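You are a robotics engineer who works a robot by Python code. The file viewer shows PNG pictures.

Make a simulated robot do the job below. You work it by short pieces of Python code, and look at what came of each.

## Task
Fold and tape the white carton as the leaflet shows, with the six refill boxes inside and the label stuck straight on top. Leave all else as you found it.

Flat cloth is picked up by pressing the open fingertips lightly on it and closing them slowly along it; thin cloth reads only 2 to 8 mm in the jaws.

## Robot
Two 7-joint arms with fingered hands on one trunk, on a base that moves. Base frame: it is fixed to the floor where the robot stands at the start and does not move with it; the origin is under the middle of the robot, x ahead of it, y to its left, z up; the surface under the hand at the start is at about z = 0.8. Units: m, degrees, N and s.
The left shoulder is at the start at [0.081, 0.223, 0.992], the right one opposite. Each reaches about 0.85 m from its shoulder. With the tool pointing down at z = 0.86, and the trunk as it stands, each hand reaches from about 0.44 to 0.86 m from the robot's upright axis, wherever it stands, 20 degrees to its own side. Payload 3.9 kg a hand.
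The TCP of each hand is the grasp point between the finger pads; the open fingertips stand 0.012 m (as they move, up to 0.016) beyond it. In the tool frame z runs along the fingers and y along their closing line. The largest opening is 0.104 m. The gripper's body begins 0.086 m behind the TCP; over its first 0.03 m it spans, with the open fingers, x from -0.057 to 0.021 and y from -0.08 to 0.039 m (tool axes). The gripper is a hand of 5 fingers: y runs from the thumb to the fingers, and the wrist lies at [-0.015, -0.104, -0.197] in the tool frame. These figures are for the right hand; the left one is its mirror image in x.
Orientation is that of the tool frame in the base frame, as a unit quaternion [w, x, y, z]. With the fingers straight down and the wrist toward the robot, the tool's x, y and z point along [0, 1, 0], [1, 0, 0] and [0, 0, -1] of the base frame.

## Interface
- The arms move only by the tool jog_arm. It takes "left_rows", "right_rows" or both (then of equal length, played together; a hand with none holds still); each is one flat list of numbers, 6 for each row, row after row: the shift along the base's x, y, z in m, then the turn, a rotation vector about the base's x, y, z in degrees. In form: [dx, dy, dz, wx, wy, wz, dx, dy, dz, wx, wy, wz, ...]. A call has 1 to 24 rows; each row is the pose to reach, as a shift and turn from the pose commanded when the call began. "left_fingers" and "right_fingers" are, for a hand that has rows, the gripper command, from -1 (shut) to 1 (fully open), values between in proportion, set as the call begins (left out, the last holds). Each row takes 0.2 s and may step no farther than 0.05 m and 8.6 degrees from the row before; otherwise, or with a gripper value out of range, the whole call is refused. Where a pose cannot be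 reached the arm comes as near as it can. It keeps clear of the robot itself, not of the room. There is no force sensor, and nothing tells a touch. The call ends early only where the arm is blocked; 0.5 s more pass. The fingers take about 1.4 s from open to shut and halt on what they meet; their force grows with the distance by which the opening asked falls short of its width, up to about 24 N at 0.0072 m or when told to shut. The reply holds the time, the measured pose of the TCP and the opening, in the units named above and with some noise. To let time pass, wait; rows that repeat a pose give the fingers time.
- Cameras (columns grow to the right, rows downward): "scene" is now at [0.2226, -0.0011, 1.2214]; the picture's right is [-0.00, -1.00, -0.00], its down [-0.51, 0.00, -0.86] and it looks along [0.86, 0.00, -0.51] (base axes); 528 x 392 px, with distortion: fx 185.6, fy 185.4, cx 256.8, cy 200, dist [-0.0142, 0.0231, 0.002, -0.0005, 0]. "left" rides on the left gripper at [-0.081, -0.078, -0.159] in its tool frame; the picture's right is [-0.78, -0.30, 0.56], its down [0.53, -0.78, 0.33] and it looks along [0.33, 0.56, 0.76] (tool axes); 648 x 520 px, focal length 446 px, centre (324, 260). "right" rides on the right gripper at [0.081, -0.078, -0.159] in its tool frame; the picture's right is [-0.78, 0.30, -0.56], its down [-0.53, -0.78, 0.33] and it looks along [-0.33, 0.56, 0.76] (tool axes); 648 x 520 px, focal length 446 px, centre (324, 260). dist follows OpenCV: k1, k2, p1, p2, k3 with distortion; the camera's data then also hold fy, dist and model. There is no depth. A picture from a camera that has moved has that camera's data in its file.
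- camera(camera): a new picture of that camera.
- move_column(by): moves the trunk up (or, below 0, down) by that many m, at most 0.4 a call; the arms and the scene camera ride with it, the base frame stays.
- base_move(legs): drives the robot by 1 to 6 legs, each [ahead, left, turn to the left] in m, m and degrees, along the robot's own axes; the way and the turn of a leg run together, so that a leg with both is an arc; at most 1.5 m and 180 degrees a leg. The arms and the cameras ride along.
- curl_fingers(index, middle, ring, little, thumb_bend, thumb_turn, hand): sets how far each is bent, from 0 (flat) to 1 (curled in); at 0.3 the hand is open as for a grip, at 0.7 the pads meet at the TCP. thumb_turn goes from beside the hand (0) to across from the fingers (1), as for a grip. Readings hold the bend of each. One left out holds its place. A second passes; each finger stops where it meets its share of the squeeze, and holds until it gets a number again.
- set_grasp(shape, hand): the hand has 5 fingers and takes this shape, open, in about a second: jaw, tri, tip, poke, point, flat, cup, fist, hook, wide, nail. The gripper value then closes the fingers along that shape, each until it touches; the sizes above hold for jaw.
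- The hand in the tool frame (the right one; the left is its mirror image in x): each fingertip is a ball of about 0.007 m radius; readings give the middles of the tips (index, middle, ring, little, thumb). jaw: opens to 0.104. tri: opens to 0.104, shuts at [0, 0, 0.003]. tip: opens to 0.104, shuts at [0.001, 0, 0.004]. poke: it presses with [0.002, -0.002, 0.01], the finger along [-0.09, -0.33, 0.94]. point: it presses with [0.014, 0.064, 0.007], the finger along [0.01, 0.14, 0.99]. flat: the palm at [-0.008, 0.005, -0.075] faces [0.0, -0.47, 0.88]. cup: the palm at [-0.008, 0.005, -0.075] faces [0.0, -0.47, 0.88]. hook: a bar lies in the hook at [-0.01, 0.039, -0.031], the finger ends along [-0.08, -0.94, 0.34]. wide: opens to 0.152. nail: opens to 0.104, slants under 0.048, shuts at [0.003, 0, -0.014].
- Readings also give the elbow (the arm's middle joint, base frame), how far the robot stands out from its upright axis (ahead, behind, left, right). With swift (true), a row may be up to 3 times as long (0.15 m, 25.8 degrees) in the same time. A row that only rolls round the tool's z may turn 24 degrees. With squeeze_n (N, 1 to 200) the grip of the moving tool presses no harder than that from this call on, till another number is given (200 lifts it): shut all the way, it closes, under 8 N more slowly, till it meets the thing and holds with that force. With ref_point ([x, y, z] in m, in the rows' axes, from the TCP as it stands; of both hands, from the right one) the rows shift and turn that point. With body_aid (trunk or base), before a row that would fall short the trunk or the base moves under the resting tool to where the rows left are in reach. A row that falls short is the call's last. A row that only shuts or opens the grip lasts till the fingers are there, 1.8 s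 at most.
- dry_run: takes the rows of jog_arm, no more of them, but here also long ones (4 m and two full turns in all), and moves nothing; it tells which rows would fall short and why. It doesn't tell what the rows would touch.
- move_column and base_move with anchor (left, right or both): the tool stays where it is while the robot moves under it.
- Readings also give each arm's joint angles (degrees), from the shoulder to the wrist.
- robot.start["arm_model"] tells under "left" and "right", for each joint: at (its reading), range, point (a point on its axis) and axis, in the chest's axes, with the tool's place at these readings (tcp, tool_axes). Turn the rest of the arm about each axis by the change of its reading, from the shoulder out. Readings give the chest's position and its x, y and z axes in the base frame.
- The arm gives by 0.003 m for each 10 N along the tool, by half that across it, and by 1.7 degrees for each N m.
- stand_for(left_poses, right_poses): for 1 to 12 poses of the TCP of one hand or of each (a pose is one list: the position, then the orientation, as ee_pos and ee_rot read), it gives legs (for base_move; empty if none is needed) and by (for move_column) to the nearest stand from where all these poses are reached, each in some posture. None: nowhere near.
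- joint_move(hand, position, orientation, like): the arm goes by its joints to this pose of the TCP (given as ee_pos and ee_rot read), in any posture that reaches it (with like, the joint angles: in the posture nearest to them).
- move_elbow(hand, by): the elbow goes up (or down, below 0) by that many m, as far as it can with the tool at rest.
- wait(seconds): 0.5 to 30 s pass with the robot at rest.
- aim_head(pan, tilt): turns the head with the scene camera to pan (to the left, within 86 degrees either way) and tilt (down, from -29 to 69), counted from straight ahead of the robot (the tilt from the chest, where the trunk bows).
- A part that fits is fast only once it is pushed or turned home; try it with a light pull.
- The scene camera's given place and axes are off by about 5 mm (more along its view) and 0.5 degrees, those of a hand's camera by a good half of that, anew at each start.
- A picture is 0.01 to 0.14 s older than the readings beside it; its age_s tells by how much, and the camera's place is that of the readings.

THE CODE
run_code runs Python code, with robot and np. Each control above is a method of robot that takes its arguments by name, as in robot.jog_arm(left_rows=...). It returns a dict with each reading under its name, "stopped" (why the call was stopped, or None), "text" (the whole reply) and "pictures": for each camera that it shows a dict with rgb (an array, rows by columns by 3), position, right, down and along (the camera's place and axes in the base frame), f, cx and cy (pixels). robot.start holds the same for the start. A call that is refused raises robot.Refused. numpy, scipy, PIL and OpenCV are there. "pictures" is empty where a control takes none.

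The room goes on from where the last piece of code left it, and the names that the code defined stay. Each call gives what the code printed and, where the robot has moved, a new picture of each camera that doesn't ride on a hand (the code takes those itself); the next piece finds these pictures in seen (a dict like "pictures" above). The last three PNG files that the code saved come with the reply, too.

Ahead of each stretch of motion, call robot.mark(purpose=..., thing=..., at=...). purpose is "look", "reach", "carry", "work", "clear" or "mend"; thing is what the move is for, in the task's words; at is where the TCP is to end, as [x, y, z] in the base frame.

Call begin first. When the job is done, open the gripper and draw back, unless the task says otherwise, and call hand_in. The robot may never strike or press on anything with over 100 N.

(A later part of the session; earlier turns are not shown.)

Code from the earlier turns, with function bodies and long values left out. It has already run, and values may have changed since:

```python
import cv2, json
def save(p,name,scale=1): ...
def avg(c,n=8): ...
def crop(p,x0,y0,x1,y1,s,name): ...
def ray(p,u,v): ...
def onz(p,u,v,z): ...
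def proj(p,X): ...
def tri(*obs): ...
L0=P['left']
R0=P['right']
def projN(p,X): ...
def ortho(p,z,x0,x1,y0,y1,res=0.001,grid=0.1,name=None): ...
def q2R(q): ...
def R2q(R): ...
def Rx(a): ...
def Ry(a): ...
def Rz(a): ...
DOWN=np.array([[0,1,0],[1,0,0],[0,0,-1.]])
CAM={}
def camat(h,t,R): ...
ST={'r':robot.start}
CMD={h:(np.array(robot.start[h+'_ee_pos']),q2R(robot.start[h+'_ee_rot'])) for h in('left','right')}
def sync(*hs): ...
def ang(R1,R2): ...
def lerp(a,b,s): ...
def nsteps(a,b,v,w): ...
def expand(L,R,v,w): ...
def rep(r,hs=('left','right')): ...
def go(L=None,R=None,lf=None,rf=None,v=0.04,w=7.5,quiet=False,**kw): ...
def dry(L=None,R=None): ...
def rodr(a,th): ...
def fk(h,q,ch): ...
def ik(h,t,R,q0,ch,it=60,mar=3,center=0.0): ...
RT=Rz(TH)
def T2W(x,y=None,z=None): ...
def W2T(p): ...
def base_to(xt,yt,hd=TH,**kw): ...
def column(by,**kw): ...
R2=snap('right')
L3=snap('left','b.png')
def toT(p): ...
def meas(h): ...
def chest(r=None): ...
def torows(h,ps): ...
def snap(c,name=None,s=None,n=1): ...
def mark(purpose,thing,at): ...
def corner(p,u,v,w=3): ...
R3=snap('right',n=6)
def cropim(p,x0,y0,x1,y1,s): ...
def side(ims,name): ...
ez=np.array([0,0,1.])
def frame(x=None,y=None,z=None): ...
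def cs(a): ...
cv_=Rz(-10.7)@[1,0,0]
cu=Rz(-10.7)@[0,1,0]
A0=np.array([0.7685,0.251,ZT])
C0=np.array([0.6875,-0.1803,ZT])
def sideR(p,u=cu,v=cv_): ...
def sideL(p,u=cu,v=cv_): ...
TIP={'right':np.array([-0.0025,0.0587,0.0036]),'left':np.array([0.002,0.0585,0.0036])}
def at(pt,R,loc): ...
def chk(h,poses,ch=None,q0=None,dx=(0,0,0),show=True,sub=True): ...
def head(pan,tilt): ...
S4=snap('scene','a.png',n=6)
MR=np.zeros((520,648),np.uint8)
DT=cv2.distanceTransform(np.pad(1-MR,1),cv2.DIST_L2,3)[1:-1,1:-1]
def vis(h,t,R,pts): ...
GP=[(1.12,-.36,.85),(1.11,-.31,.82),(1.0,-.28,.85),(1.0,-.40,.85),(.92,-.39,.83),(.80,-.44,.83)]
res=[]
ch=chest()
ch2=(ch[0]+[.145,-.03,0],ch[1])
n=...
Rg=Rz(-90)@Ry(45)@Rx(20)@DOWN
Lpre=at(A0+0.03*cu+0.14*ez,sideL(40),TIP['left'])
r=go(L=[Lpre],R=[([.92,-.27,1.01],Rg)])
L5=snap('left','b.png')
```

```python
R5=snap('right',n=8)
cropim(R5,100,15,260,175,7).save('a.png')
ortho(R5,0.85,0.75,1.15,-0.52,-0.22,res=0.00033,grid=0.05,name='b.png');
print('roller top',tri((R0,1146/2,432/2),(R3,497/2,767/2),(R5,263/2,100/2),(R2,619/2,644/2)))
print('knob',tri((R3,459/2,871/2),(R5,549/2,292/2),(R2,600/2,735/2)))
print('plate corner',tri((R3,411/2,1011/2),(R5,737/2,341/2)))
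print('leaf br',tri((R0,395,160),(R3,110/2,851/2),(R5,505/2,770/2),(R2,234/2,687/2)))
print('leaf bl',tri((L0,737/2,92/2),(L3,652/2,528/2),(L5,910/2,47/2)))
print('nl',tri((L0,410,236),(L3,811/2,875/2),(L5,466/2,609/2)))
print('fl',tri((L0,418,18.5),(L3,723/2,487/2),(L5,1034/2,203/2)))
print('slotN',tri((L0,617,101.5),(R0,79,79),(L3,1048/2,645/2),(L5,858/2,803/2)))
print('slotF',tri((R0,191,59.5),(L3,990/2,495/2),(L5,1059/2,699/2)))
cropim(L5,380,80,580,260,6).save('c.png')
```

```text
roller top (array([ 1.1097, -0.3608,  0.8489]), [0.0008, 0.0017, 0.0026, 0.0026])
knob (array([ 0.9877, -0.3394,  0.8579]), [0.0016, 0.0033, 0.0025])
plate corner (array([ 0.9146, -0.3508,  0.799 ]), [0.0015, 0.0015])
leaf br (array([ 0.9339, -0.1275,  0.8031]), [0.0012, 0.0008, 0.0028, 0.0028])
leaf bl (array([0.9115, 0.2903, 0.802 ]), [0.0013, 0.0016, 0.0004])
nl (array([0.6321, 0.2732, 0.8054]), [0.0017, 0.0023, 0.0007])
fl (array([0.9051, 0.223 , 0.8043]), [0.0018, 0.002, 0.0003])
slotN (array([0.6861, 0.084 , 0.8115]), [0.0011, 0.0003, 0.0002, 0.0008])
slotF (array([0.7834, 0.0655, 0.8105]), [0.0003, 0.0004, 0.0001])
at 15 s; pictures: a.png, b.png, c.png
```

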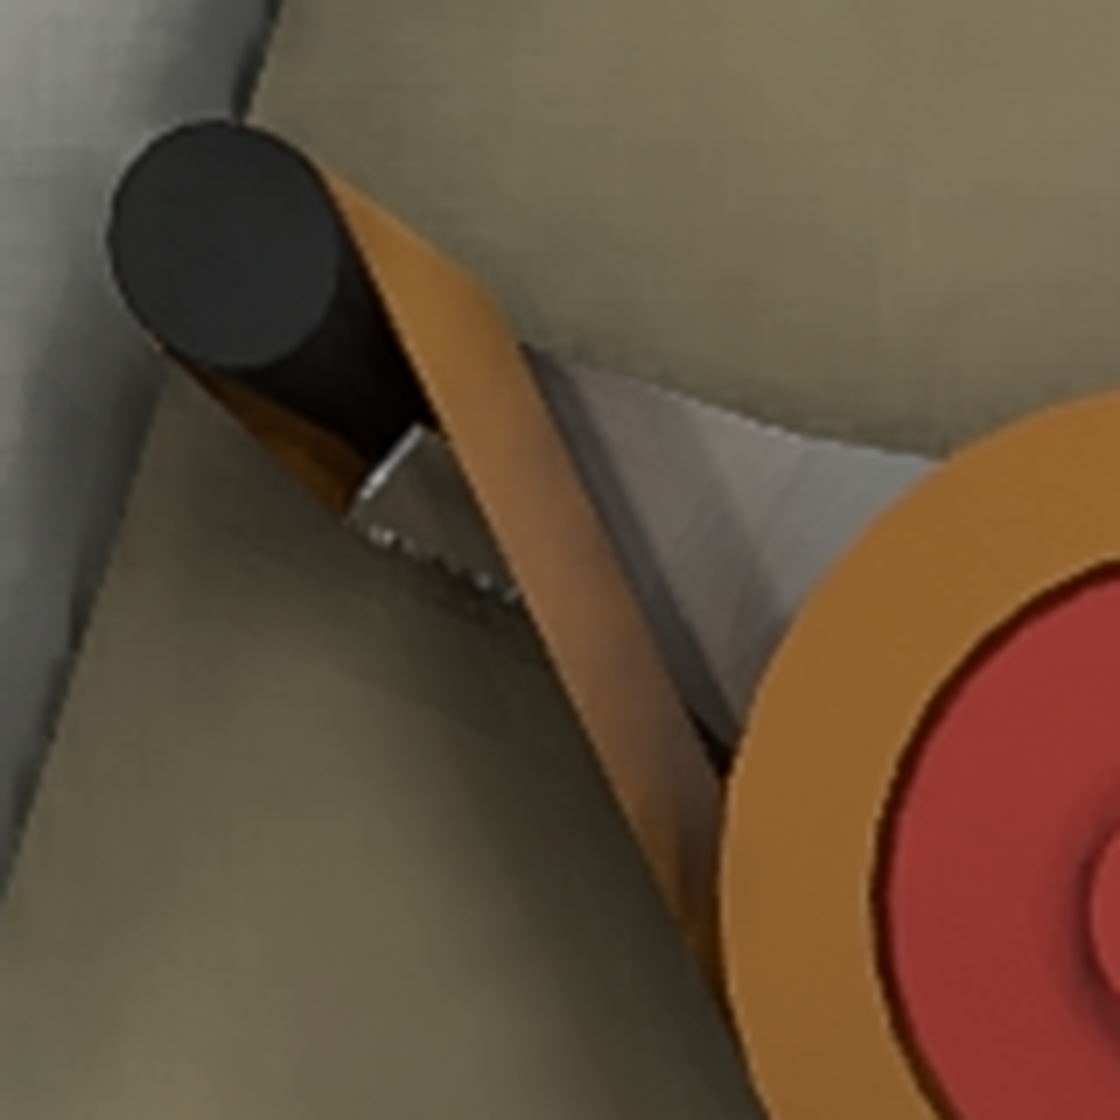

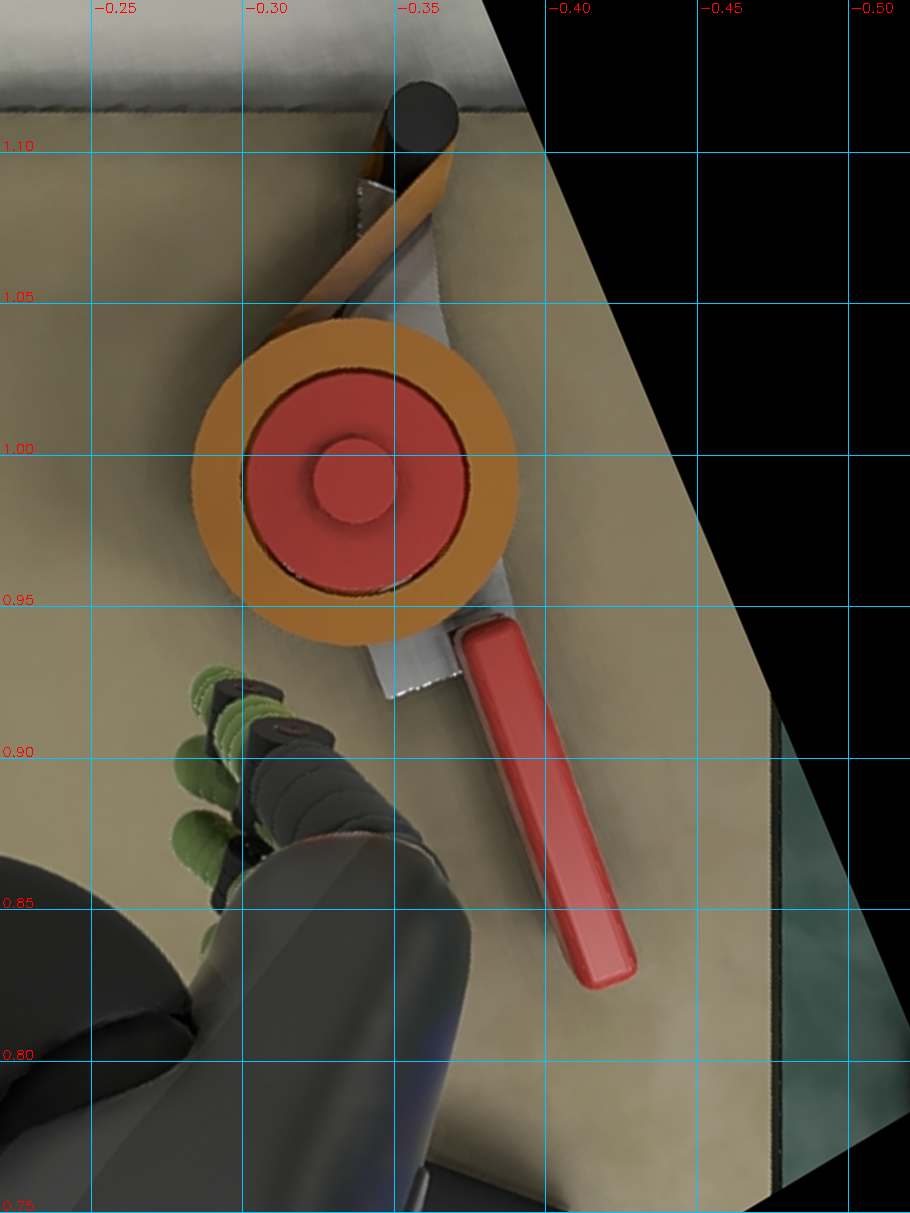

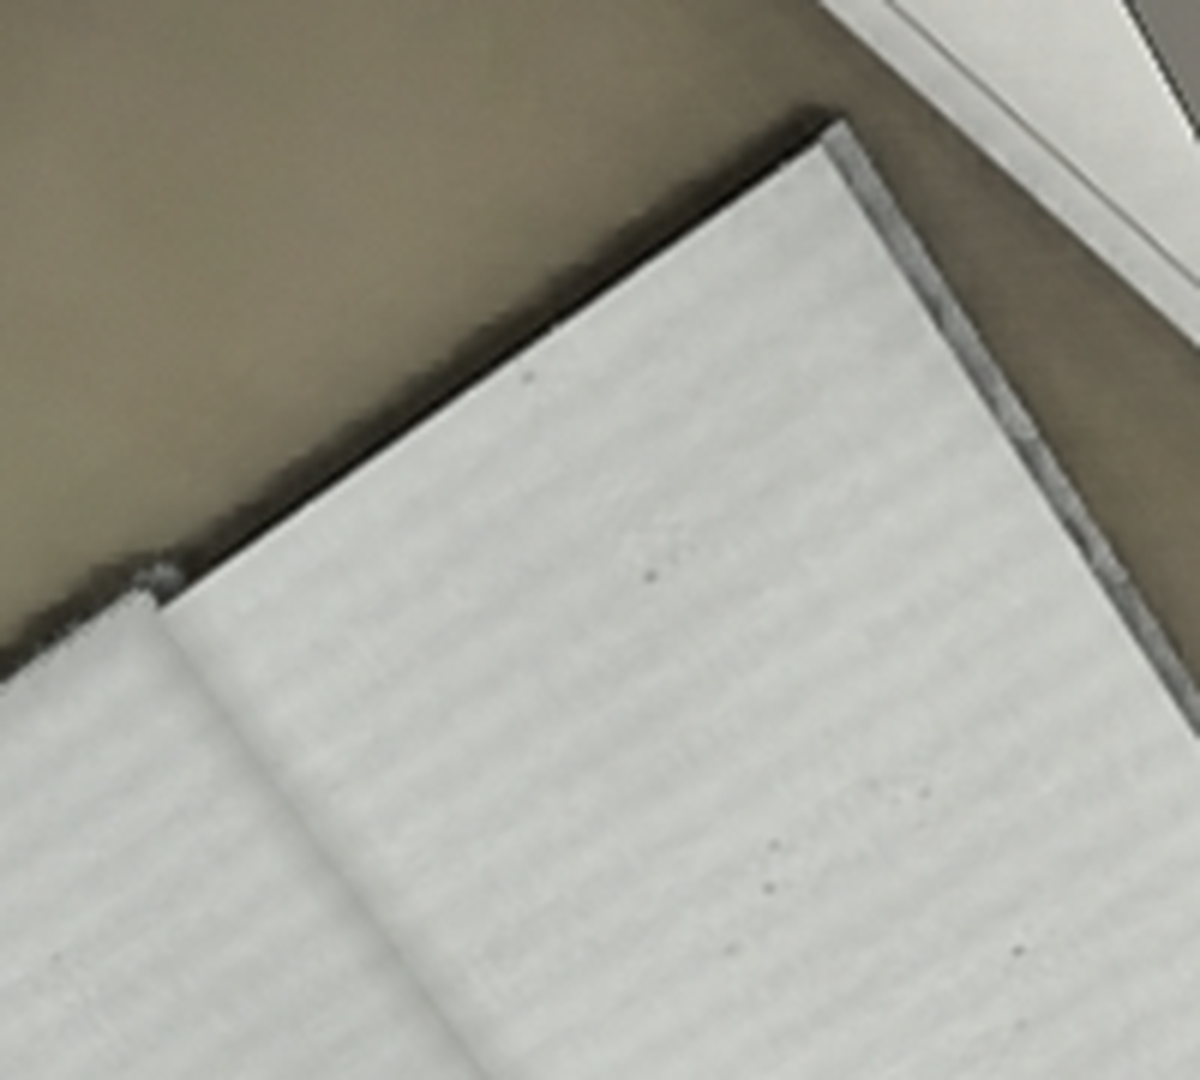

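```python
print(onz(L5,812/2,357/2,.805), onz(L5,812/2,349/2,.797))
mark('reach','white carton',at(C0-0.03*cu+0.045*ez,sideR(45),TIP['right'])[0])
Rpre=at(C0-0.03*cu+0.045*ez,sideR(45),TIP['right']); Lpre=at(A0+0.02*cu+0.04*ez,sideL(38),TIP['left'])
r=go(L=[lerp(CMD['left'],Lpre,0.7),Lpre],R=[(Rpre[0]+[0.03,-0.01,0.06],sideR(45)),Rpre])
R6=snap('right','a.png',n=4); L6=snap('left','b.png',n=4)
```

```text
[0.816  0.2413 0.805 ] [0.8172 0.2421 0.797 ]
t 16.6
 left: pos [0.7667 0.2366 0.8866] err [-1.3 -1.1  3.3]mm 0.4deg w=0.1036 q=[74.2, 42.4, -73.9, 70.3, -89.5, 85.1, -75.6]
 right: pos [ 0.6903 -0.1724  0.887 ] err [-1.3 -0.4  2.9]mm 0.3deg w=0.1036 q=[55.9, 46.6, -53.9, 102.8, -108.1, 95.5, -32.4]
at 17 s; pictures: scene, a.png, b.png
```

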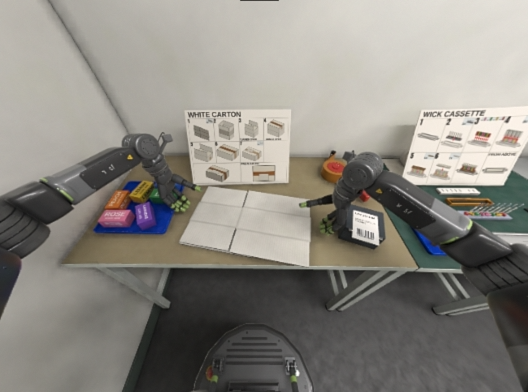

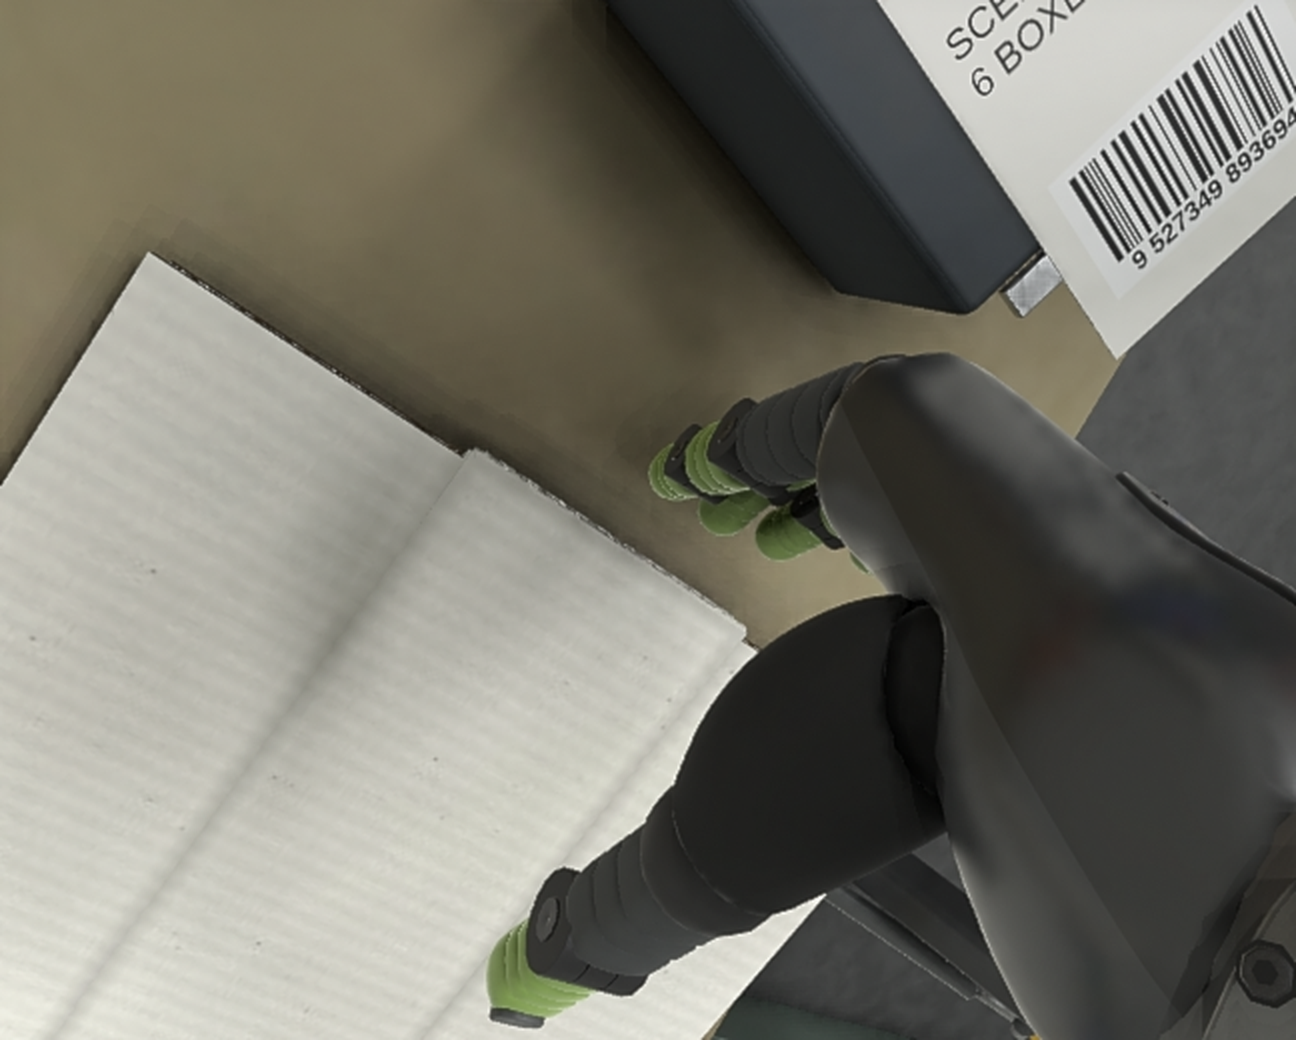

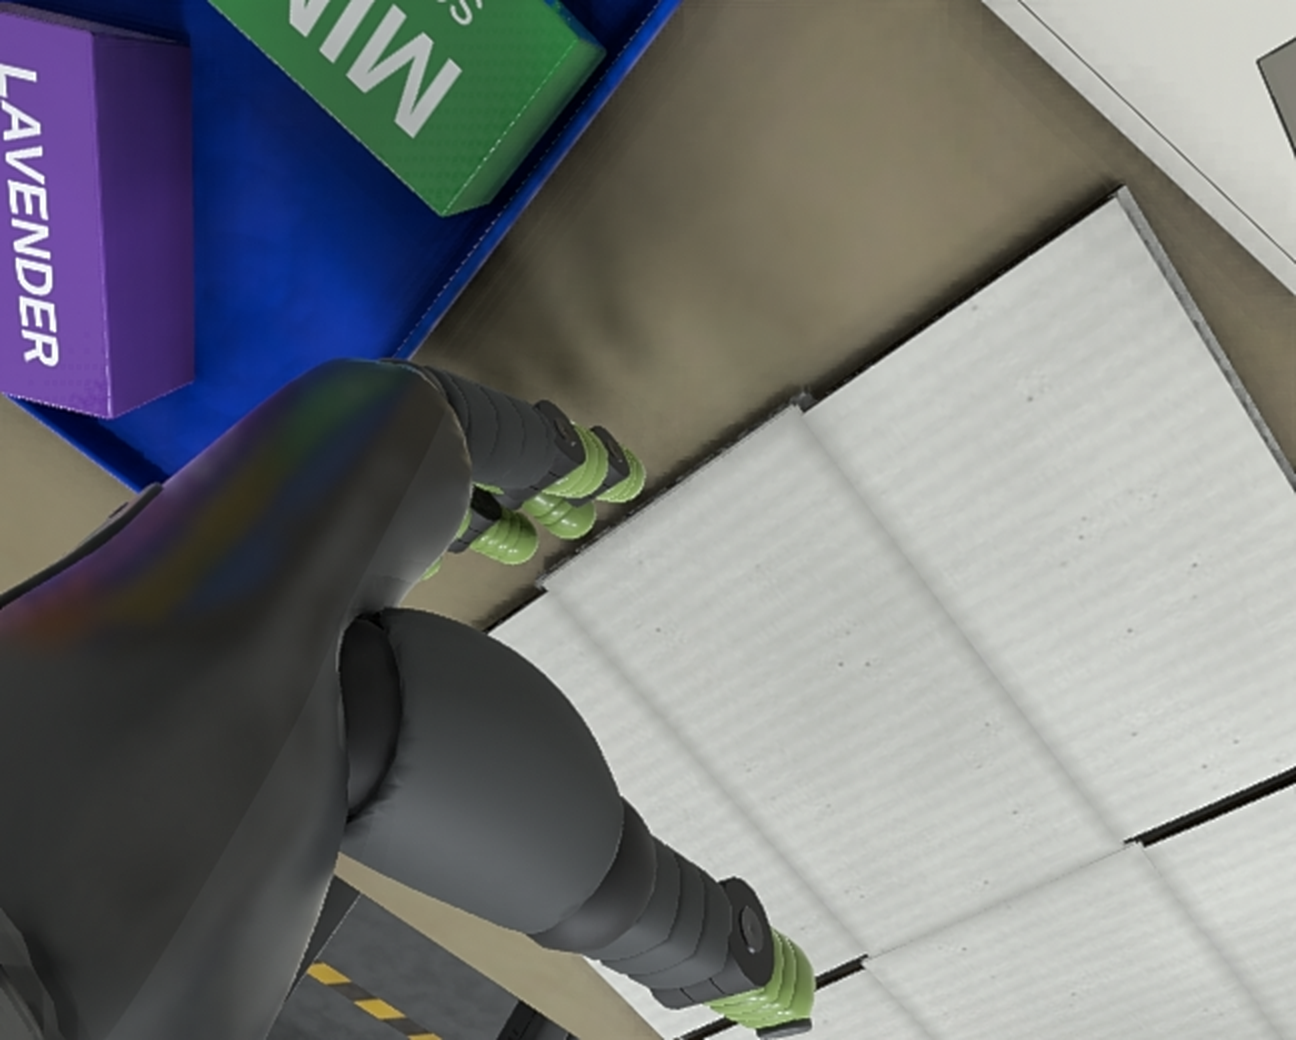

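```python
def tips(h):
    t,R=meas(h); return t+np.array(ST['r'][h+'_fingertips'])@R.T
for h,p in(('right',R6),('left',L6)): print(h,[ (proj(p,x)*2).round() for x in tips(h)])
r2=tri((R0,708/2,613/2),(R6,474/2,448/2)); r1=tri((R0,551/2,752/2),(R6,747/2,631/2)); print(r1,r2)
print('fr',tri((R2,304/2,902/2),(R6,149/2,252/2)))
l2=tri((L0,827/2,163/2),(L6,795/2,405/2),(L3,743/2,598/2)); l1=tri((L0,820/2,318/2),(L6,543/2,585/2),(L3,774/2,733/2)); print(l1,l2)
print('bottom sheet fl',tri((L6,1125/2,186/2),(L5,1041/2,200/2)), 'nl bottom',tri((L0,390+107/5,160+407/5),(L3,813/2,882/2)))
side([cropim(R6,220,205,400,345,4),cropim(L6,250,180,430,320,4)],'a.png')
print(tips('right'),tips('left'))
```

```text
right [array([687., 472.]), array([736., 507.]), array([796., 538.]), array([890., 549.]), array([545., 981.])]
left [array([622., 479.]), array([577., 514.]), array([513., 542.]), array([421., 556.]), array([778., 990.])]
(array([ 0.6371, -0.17  ,  0.812 ]), [0.0004, 0.0004]) (array([ 0.7364, -0.1886,  0.8113]), [0.0002, 0.0002])
fr (array([ 0.8229, -0.2035,  0.8185]), [0.001, 0.001])
(array([0.7203, 0.2602, 0.8035]), [0.0026, 0.0012, 0.0014]) (array([0.8154, 0.2423, 0.8056]), [0.0012, 0.0003, 0.0014])
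bottom sheet fl (array([0.9074, 0.222 , 0.8032]), [0.0001, 0.0001]) nl bottom (array([0.6295, 0.2753, 0.7989]), [0.0014, 0.0014])
[[ 0.6892 -0.2118  0.8435]
 [ 0.6726 -0.2086  0.8425]
 [ 0.655  -0.2081  0.8455]
 [ 0.6383 -0.2178  0.8603]
 [ 0.6976 -0.1302  0.9278]] [[0.7794 0.2686 0.8396]
 [0.7629 0.2708 0.8372]
 [0.746  0.2785 0.8396]
 [0.7344 0.2945 0.8535]
 [0.7595 0.1989 0.9316]]
at 17 s; pictures: a.png
```

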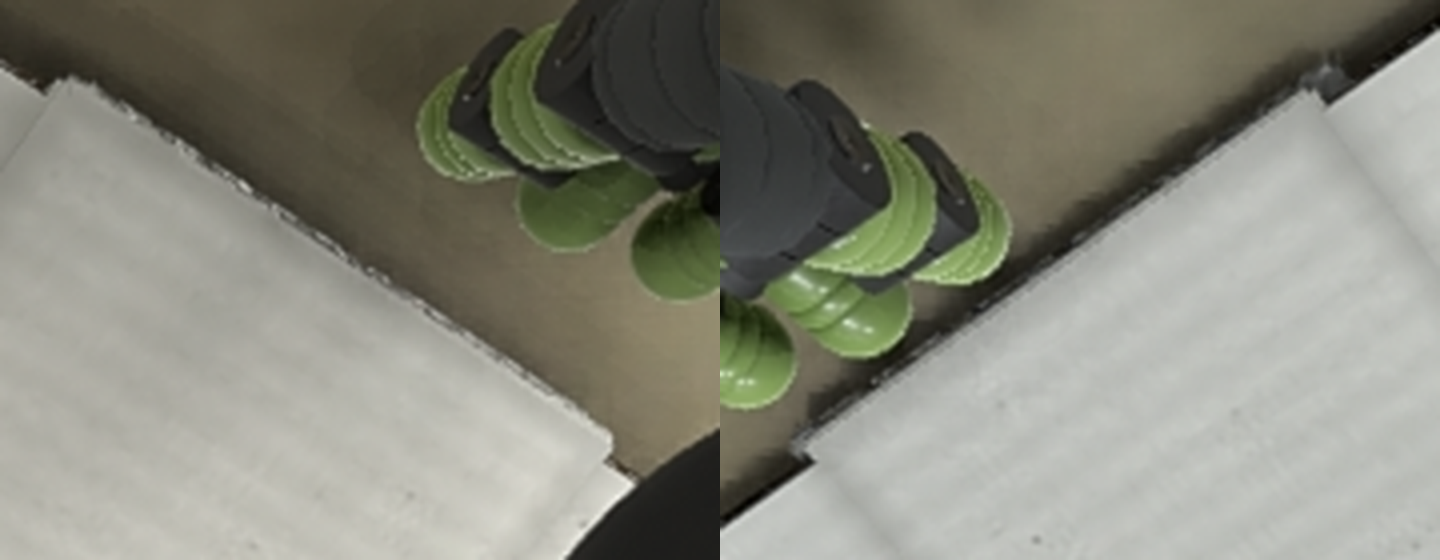

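```python
sync()
A0=np.array([0.7678,0.2515,0.798]); C0=np.array([0.6868,-0.1793,0.798]); ZT=0.798
for h in('left','right'): TIP[h]=np.array(ST['r'][h+'_fingertips'])[:2].mean(0)
print(TIP,np.linalg.norm(A0-C0))
Lc=at(A0+0.0085*cu+0.008*cv_+0.0075*ez,sideL(36),TIP['left']); Rc=at(C0-0.010*cu+0.008*cv_+0.007*ez,sideR(45),TIP['right'])
mark('reach','white carton',Rc[0])
r=go(L=[(Lc[0]+0.006*ez+0.003*cu,Lc[1]),Lc],R=[(Rc[0]+0.006*ez-0.003*cu,Rc[1]),Rc],v=0.02)
print(tips('right'),tips('left'),r['right_fingertips'],r['left_fingertips'])
R7=snap('right',n=3); L7=snap('left',n=3)
side([cropim(R7,220,165,420,345,4),cropim(L7,230,160,430,340,4)],'a.png')
```

```text
{'right': array([-0.0024,  0.0586,  0.0037]), 'left': array([0.002 , 0.0585, 0.0037])} 0.43834876525433486
t 17.6
 left: pos [0.7727 0.232  0.857 ] err [-0.7  4.8  2. ]mm 0.6deg w=0.103 q=[71.5, 39.6, -73.9, 64.9, -89.2, 81.8, -78.5]
 right: pos [ 0.7031 -0.1538  0.8504] err [ 0.7 -0.9  1.4]mm 0.6deg w=0.1026 q=[54.7, 41.9, -56.9, 97.3, -112.1, 92.6, -33.4]
[[ 0.7016 -0.1935  0.8072]
 [ 0.6855 -0.1902  0.8067]
 [ 0.6674 -0.1897  0.8095]
 [ 0.6508 -0.1993  0.8244]
 [ 0.7108 -0.1113  0.8908]] [[0.7848 0.2626 0.8089]
 [0.7674 0.2644 0.8084]
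 [0.7513 0.2721 0.8088]
 [0.7395 0.2884 0.8222]
 [0.766  0.1956 0.9032]] [[0.006, 0.0583, 0.0033], [-0.0104, 0.0585, 0.0039], [-0.0283, 0.0587, -0.0001], [-0.0428, 0.0572, -0.0195], [-0.0005, -0.0591, 0.0013]] [[-0.0063, 0.0579, 0.0026], [0.0111, 0.0575, 0.0039], [0.0283, 0.0599, -0.0001], [0.0428, 0.0574, -0.0193], [-0.0001, -0.0591, 0.0023]]
at 18 s; pictures: scene, a.png
```

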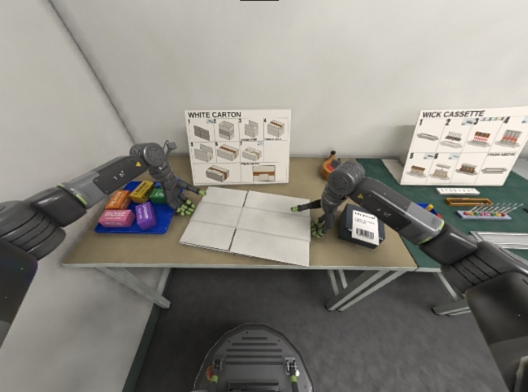

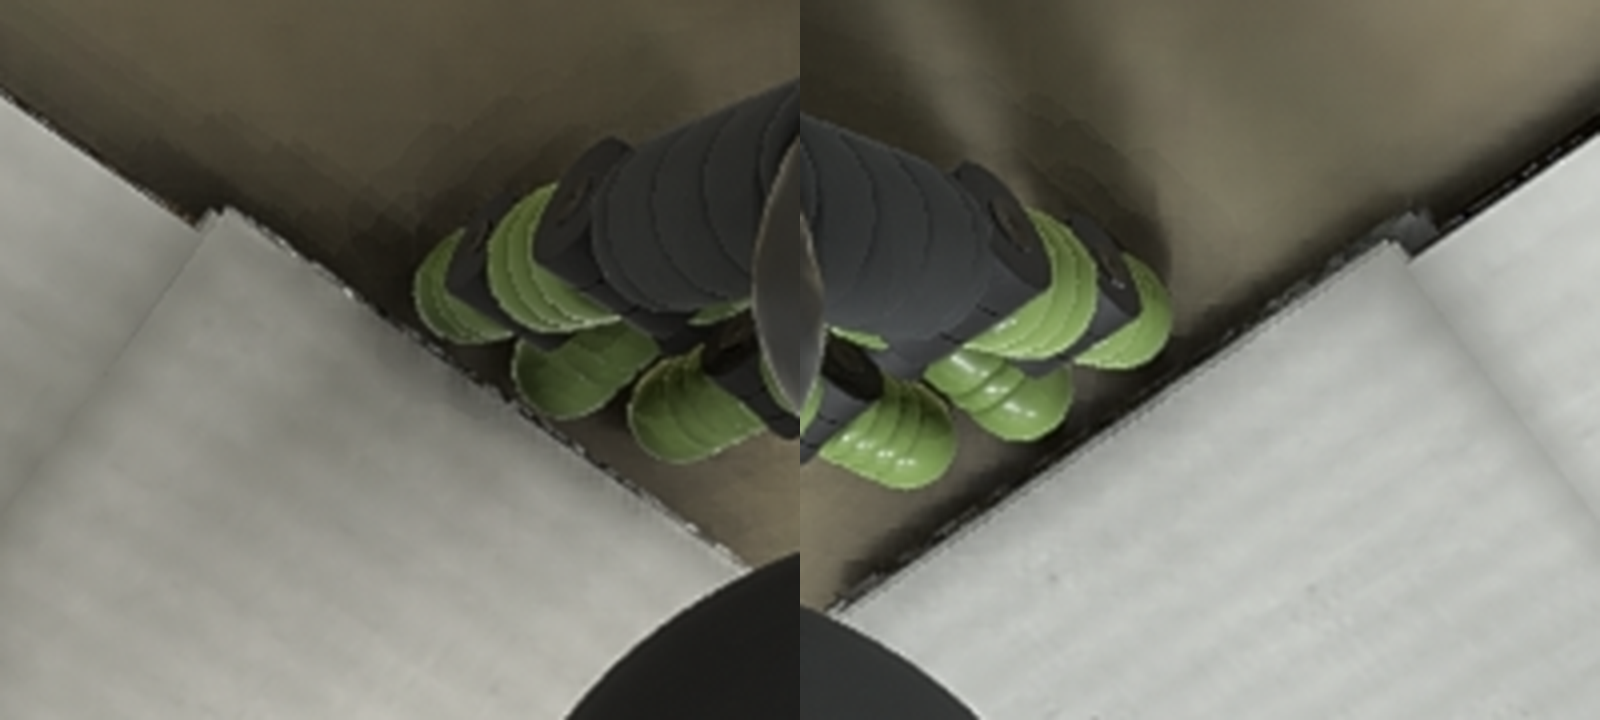

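```python
ZT=0.800
Bh=np.r_[(C0+0.18*cu)[:2],ZT+0.001]
def Kpose(th,p,lam,d=0.005):
    c,s=cs(th); K=Bh+0.18*(-c*cu+s*ez)+d*cu+0.008*cv_; c,s=cs(lam)
    return at(K-0.007*(c*cu+s*ez),sideR(p),TIP['right'])
Lc2=(Lc[0]+0.0022*ez,Lc[1])
W_=[Kpose(2.1,45,0,0.001),Kpose(2.2,45,0),Kpose(4,42,3),Kpose(7,37,8),Kpose(11,31,14),Kpose(16,25,20),Kpose(22,20,25),Kpose(28,18,27)]
mark('work','white carton',W_[-1][0])
r=go(L=[Lc2],R=W_,v=0.025)
print(tips('right')[:2],tips('left')[:2],r['right_fingertips'][:2],r['left_fingertips'][:2])
R7=snap('right','a.png',s=1.5); L7=snap('left','b.png',s=1.5); S=snap('scene',n=4); cropim(S,140,130,380,290,5).save('c.png')
```

```text
t 20.2
 left: pos [0.7738 0.2318 0.8559] err [ 0.4  4.6 -1.3]mm 0.4deg w=0.1032 q=[71.5, 39.6, -73.8, 65.1, -88.9, 82.1, -78.4]
 right: pos [ 0.7027 -0.1464  0.9364] err [-0.8  1.  -2.8]mm 0.2deg w=0.1026 q=[47.3, 50.8, -41.9, 101.2, -91.0, 78.4, -43.0]
[[ 0.7057 -0.1622  0.88  ]
 [ 0.6889 -0.1589  0.8794]] [[0.7857 0.2622 0.8076]
 [0.7678 0.2649 0.806 ]] [[0.006, 0.0583, 0.0033], [-0.0111, 0.0588, 0.0036]] [[-0.0063, 0.0579, 0.0026], [0.0118, 0.0589, 0.004]]
at 20 s; pictures: scene, a.png, b.png, c.png
```

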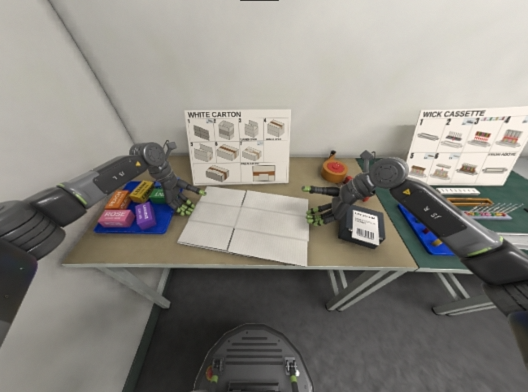

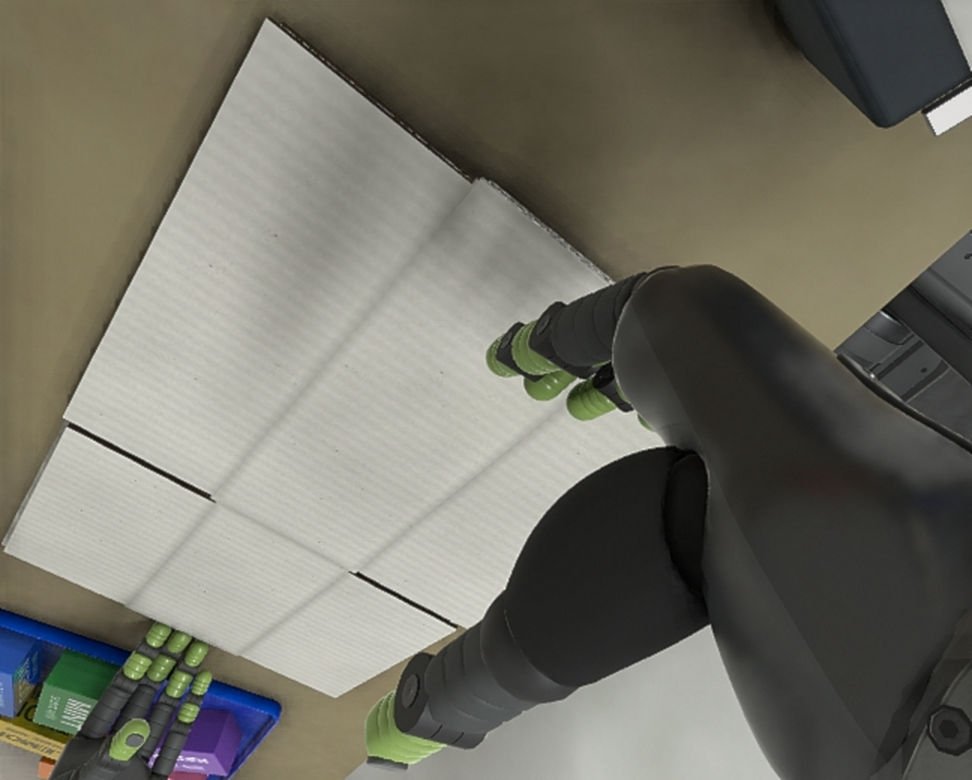

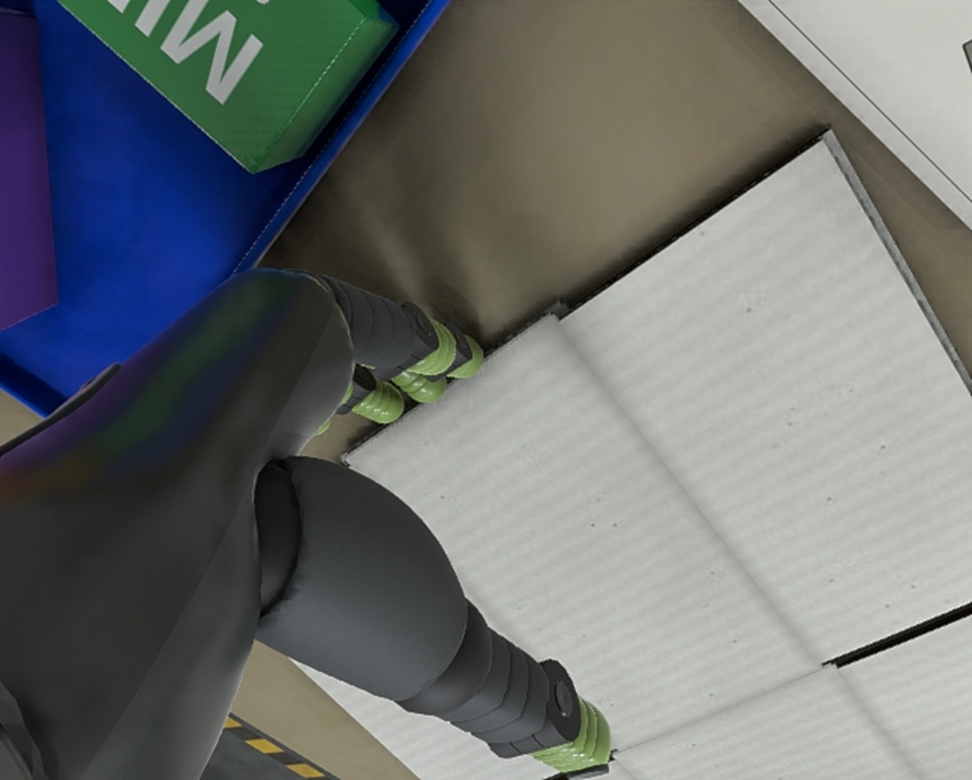

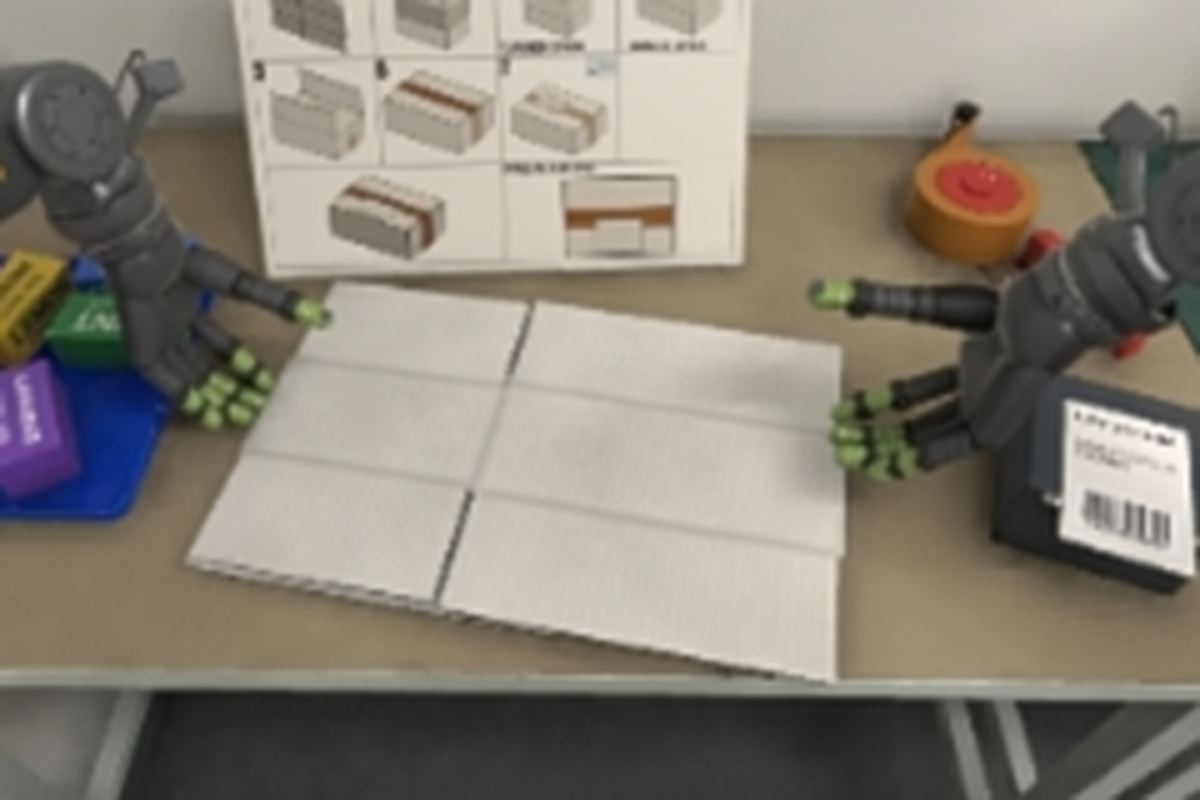

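```python
def upd():
    r=robot.camera(camera='left'); 
    if 'left_ee_pos' in r: ST['r']={**ST['r'],**r}
    return r
r=upd(); print(r.keys()); print(r['text'][:1500]); rep(ST['r'])
print(tips('right')[:2],tips('left')[:2])
L7=snap('left',n=3);R7=snap('right',n=3)
print('l2',onz(L7,554/1.5,314/1.5,.806),'l1',onz(L7,346/1.5,462/1.5,.806),'r2',onz(R7,481/1.5,178/1.5,.812))
side([cropim(L7,220,180,400,340,6)],'a.png')
```

```text
dict_keys(['stopped', 'text', 'taken', 'pictures'])
taken
 left: pos [0.7738 0.2318 0.8559] err [ 0.4  4.6 -1.3]mm 0.4deg w=0.1032 q=[71.5, 39.6, -73.8, 65.1, -88.9, 82.1, -78.4]
 right: pos [ 0.7027 -0.1464  0.9364] err [-0.8  1.  -2.8]mm 0.2deg w=0.1026 q=[47.3, 50.8, -41.9, 101.2, -91.0, 78.4, -43.0]
[[ 0.7057 -0.1622  0.88  ]
 [ 0.6889 -0.1589  0.8794]] [[0.7857 0.2622 0.8076]
 [0.7678 0.2649 0.806 ]]
l2 [0.8161 0.2479 0.806 ] l1 [0.7218 0.2645 0.806 ] r2 [ 0.7392 -0.1822  0.812 ]
at 20 s; pictures: a.png
```

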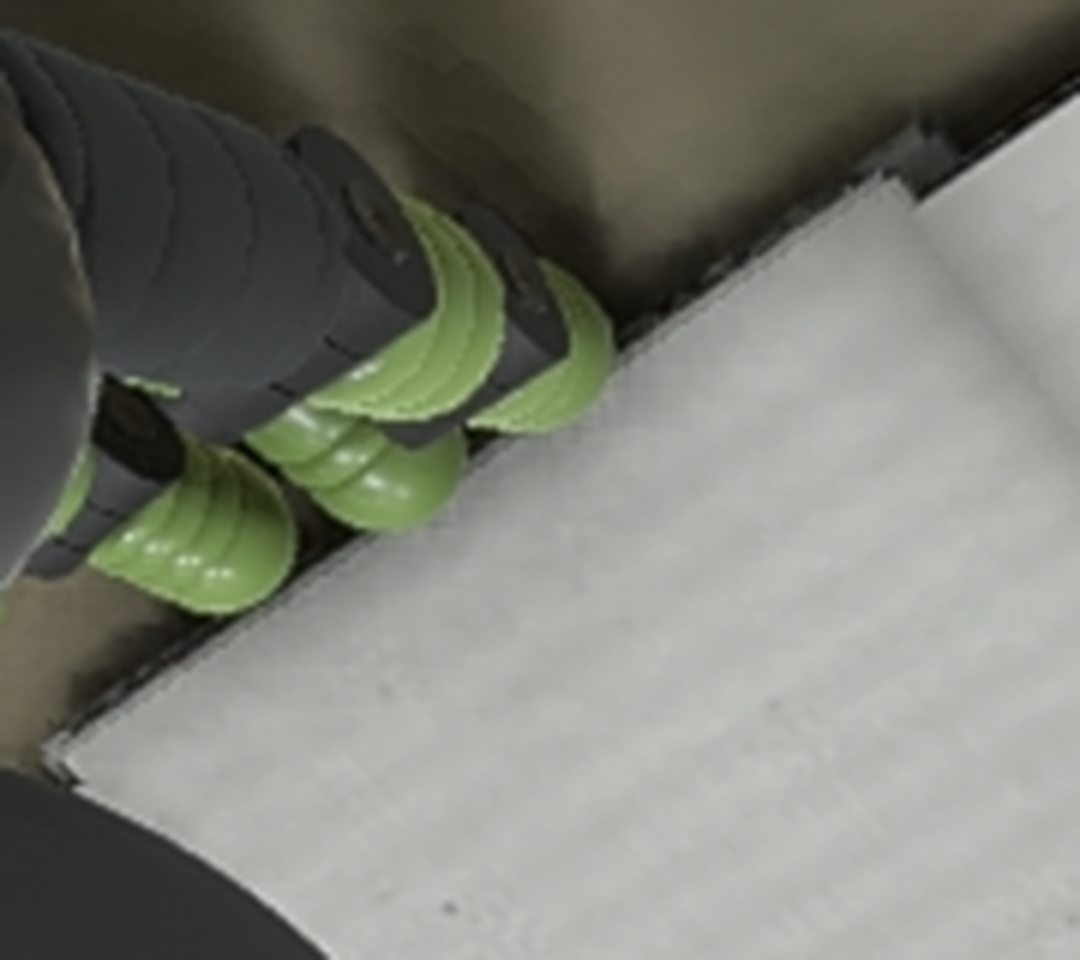

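```python
def poseof(h,p):
    c=CAM[h]; A=np.array([p['right'],p['down'],p['along']]).T; B=np.array([c['right'],c['down'],c['along']]).T
    U,_,Vt=np.linalg.svd(A@B.T); R=U@Vt; return p['position']-R@c['position'],R
def live(h,n=1):
    ps=[poseof(h,snap(h)) for _ in range(n)]; return np.mean([p[0] for p in ps],0),ps[-1][1]
for h in('left','right'):
    for i in range(3):
        t,R=live(h); print(h,t,np.round((t-CMD[h][0])*1000,1),round(ang(R,CMD[h][1]),2))
print('L6',poseof('left',L6)[0],'R6',poseof('right',R6)[0])
print(robot.dry_run(left_rows=[0,0,0,0,0,0],right_rows=[0,0,0,0,0,0])['text'])
```

```text
left [0.775  0.2304 0.8561] [ 1.6  3.2 -1.1] 0.55
left [0.775  0.2304 0.8561] [ 1.6  3.2 -1.1] 0.55
left [0.775  0.2304 0.8561] [ 1.6  3.2 -1.1] 0.55
right [ 0.7056 -0.1458  0.9371] [ 2.1  1.6 -2.1] 0.16
right [ 0.7056 -0.1458  0.9371] [ 2.1  1.6 -2.1] 0.16
right [ 0.7056 -0.1458  0.9371] [ 2.1  1.6 -2.1] 0.16
L6 [0.7675 0.2383 0.8847] R6 [ 0.6921 -0.1711  0.8868]
every row is in reach
left fingertips at the last pose, as now bent (base frame): [[0.826, 0.015, 0.807], [0.811, 0.023, 0.805], [0.798, 0.034, 0.807], [0.791, 0.053, 0.82], [0.789, -0.042, 0.902]]
right fingertips at the last pose, as now bent (base frame): [[0.627, -0.364, 0.88], [0.612, -0.356, 0.879], [0.595, -0.351, 0.88], [0.574, -0.36, 0.888], [0.638, -0.33, 0.992]]
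at 20 s; pictures: scene
```

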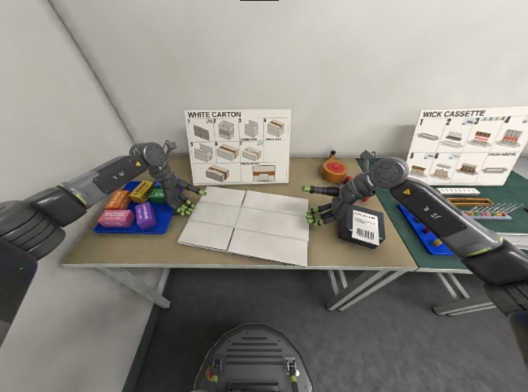

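```python
print(CAM)
import re
NOM={'right':np.array([0.081,-0.078,-0.159]),'left':np.array([-0.081,-0.078,-0.159])}
for h in NOM: CAM[h]['position']=NOM[h].copy()
def truecmd(*hs):
    hs=hs or ('left','right')
    txt=robot.dry_run(**{h+'_rows':[0.]*6 for h in hs})['text']
    for h in hs:
        m=re.search(h+r' fingertips at the last pose.*?: (\[\[.*\]\])',txt); Pw=np.array(json.loads(m.group(1)))@RT
        loc=np.array(ST['r'][h+'_fingertips']); R=CMD[h][1]
        t=(Pw-loc@R.T).mean(0); print(h,'cmd shift',np.round((t-CMD[h][0])*1000,1),'resid',np.abs(Pw-loc@R.T-t).max().round(4)); CMD[h]=(t,R)
truecmd()
def lrep(*hs):
    for h in hs or ('left','right'):
        t,R=live(h); ft=np.array(ST['r'][h+'_fingertips'])
        print(' live',h,t,'err',np.round((t-CMD[h][0])*1000,1),round(ang(R,CMD[h][1]),2),'bend',ST['r'][h+'_bend'],'\n   tips',(t+ft@R.T)[[0,1,4]].round(4).tolist())
lrep()
mark('mend','white carton',Kpose(2.1,45,0,0.011)[0])
r=go(R=[Kpose(12,36,0,-0.008),Kpose(2.3,45,0,0.0),Kpose(2.2,45,0,0.0115)],v=[0.035,0.02,0.005])
print(r['right_fingertips'][:3],r['left_fingertips'][:3]); lrep()
R7=snap('right',n=2); L7=snap('left',n=2)
side([cropim(R7,220,165,420,345,4),cropim(L7,230,160,430,340,4)],'a.png')
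```

```text
{'left': {'position': array([-0.0798, -0.0783, -0.1588]), 'right': array([-0.7753, -0.2945,  0.5588]), 'down': array([ 0.535 , -0.7764,  0.3331]), 'along': array([0.3357, 0.5573, 0.7594])}, 'right': {'position': array([ 0.0809, -0.077 , -0.1584]), 'right': array([-0.7761,  0.2939, -0.5578]), 'down': array([-0.5333, -0.778 ,  0.3318]), 'along': array([-0.3364,  0.5551,  0.7606])}}
left cmd shift [-0.3  1.4 -1.9] resid 0.0006
right cmd shift [ 0.1  0.9 -3. ] resid 0.0006
 live left [0.7738 0.2302 0.8562] err [0.7 1.6 0.9] 0.55 bend [0.3, 0.3, 0.3, 0.3, 0.3, 0.97] 
   tips [[0.7856, 0.2606, 0.8079], [0.7677, 0.2633, 0.8063], [0.7674, 0.1941, 0.9026]]
 live right [ 0.7056 -0.1455  0.9359] err [ 2.   0.9 -0.3] 0.16 bend [0.3, 0.3, 0.3, 0.3, 0.3, 0.97] 
   tips [[0.7088, -0.1614, 0.8795], [0.6921, -0.1581, 0.8789], [0.7086, -0.1262, 0.9917]]
t 22.3
 right: pos [ 0.7055 -0.1426  0.8516] err [ 0.4 -4.1 -0.3]mm 0.8deg w=0.104 q=[55.9, 40.4, -57.9, 96.8, -112.0, 92.9, -32.2]
[[0.0058, 0.0584, 0.0023], [-0.011, 0.06, 0.003], [-0.0283, 0.0587, -0.0001]] [[-0.0063, 0.0579, 0.0026], [0.0112, 0.0585, 0.005], [0.0283, 0.0599, -0.0001]]
 live left [0.7744 0.2318 0.857 ] err [1.3 3.2 1.7] 0.59 bend [0.3, 0.3, 0.3, 0.3, 0.3, 0.97] 
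   tips [[0.7862, 0.2622, 0.8087], [0.7687, 0.2637, 0.8068], [0.768, 0.1956, 0.9034]]
 live right [ 0.7079 -0.141   0.8518] err [ 2.8 -2.5 -0.2] 0.67 bend [0.29, 0.29, 0.3, 0.3, 0.3, 0.97] 
   tips [[0.7061, -0.1815, 0.8092], [0.6895, -0.1791, 0.8077], [0.7155, -0.0985, 0.8922]]
at 22 s; pictures: scene, a.png
```

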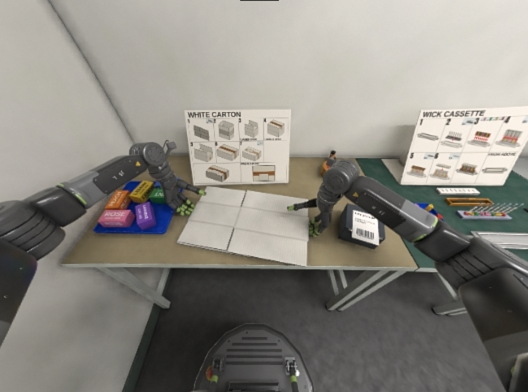

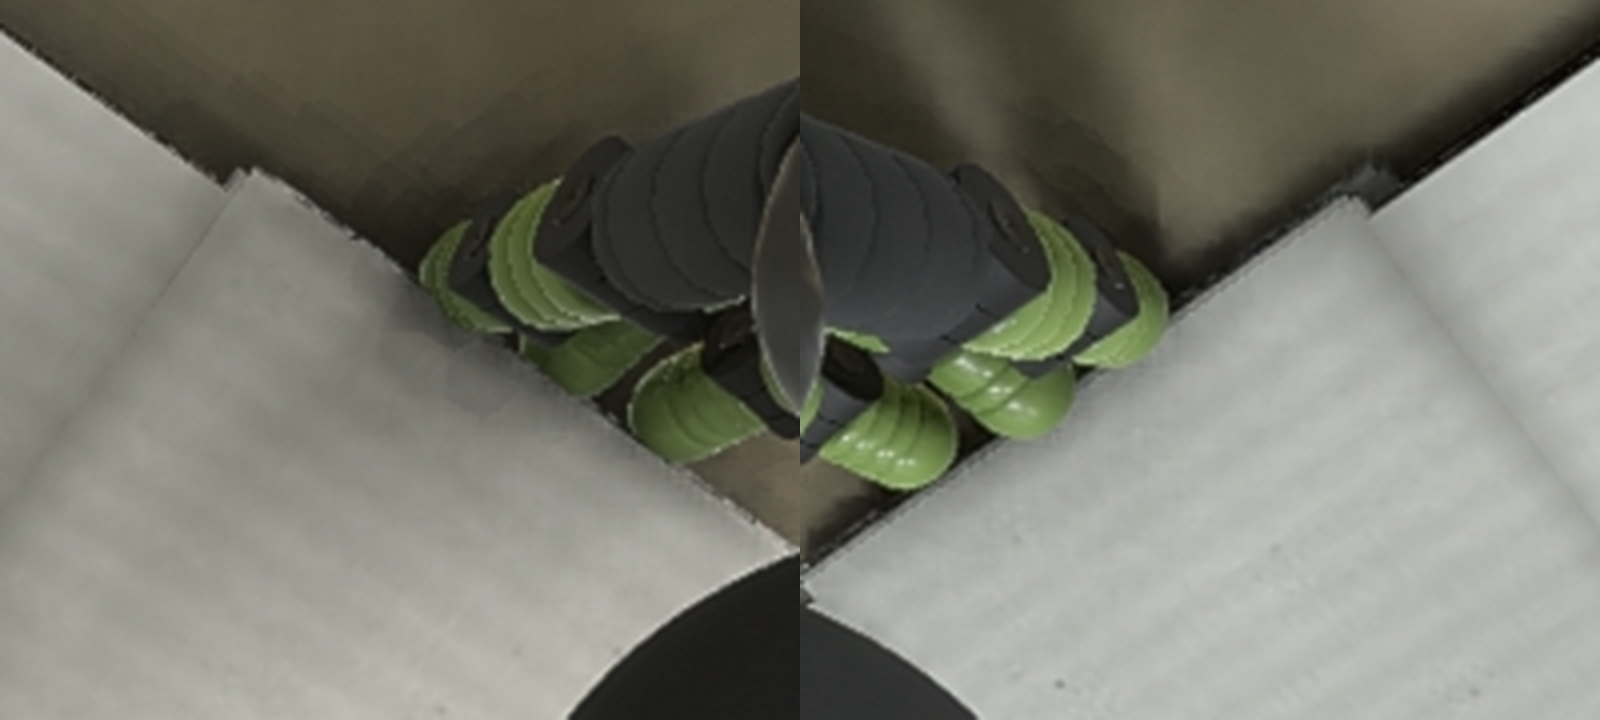

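```python
d_=0.0115
W_=[Kpose(4,42,3,d_),Kpose(7,37,8,d_),Kpose(11,31,14,d_),Kpose(16,25,20,d_),Kpose(21,21,24,d_)]
mark('work','white carton',W_[-1][0])
r=go(R=W_,v=0.025)
print(r['right_fingertips'][:3],r['left_fingertips'][:3]); lrep()
R7=snap('right','a.png',s=1.5); L7=snap('left','b.png',s=1.5); S=snap('scene',n=4); cropim(S,140,130,380,290,5).save('c.png')
```

```text
t 23.8
 right: pos [ 0.7026 -0.1518  0.9178] err [-0.9 -4.6 -0.9]mm 1.5deg w=0.1028 q=[48.4, 50.6, -44.6, 100.6, -94.1, 79.9, -41.9]
[[0.0065, 0.0576, 0.0033], [-0.0112, 0.0602, 0.0047], [-0.0283, 0.0587, -0.0001]] [[-0.0065, 0.0589, 0.0027], [0.0108, 0.06, 0.0023], [0.0283, 0.0599, -0.0001]]
 live left [0.776  0.2341 0.8567] err [2.9 5.5 1.4] 0.87 bend [0.29, 0.29, 0.3, 0.3, 0.3, 0.97] 
   tips [[0.7882, 0.2654, 0.8078], [0.7714, 0.2694, 0.8072], [0.7696, 0.1975, 0.9027]]
 live right [ 0.705  -0.152   0.9171] err [ 1.5 -4.8 -1.6] 1.45 bend [0.3, 0.29, 0.3, 0.3, 0.3, 0.97] 
   tips [[0.7077, -0.1718, 0.8626], [0.6904, -0.1681, 0.8597], [0.7091, -0.1286, 0.9712]]
at 24 s; pictures: scene, a.png, b.png, c.png
```

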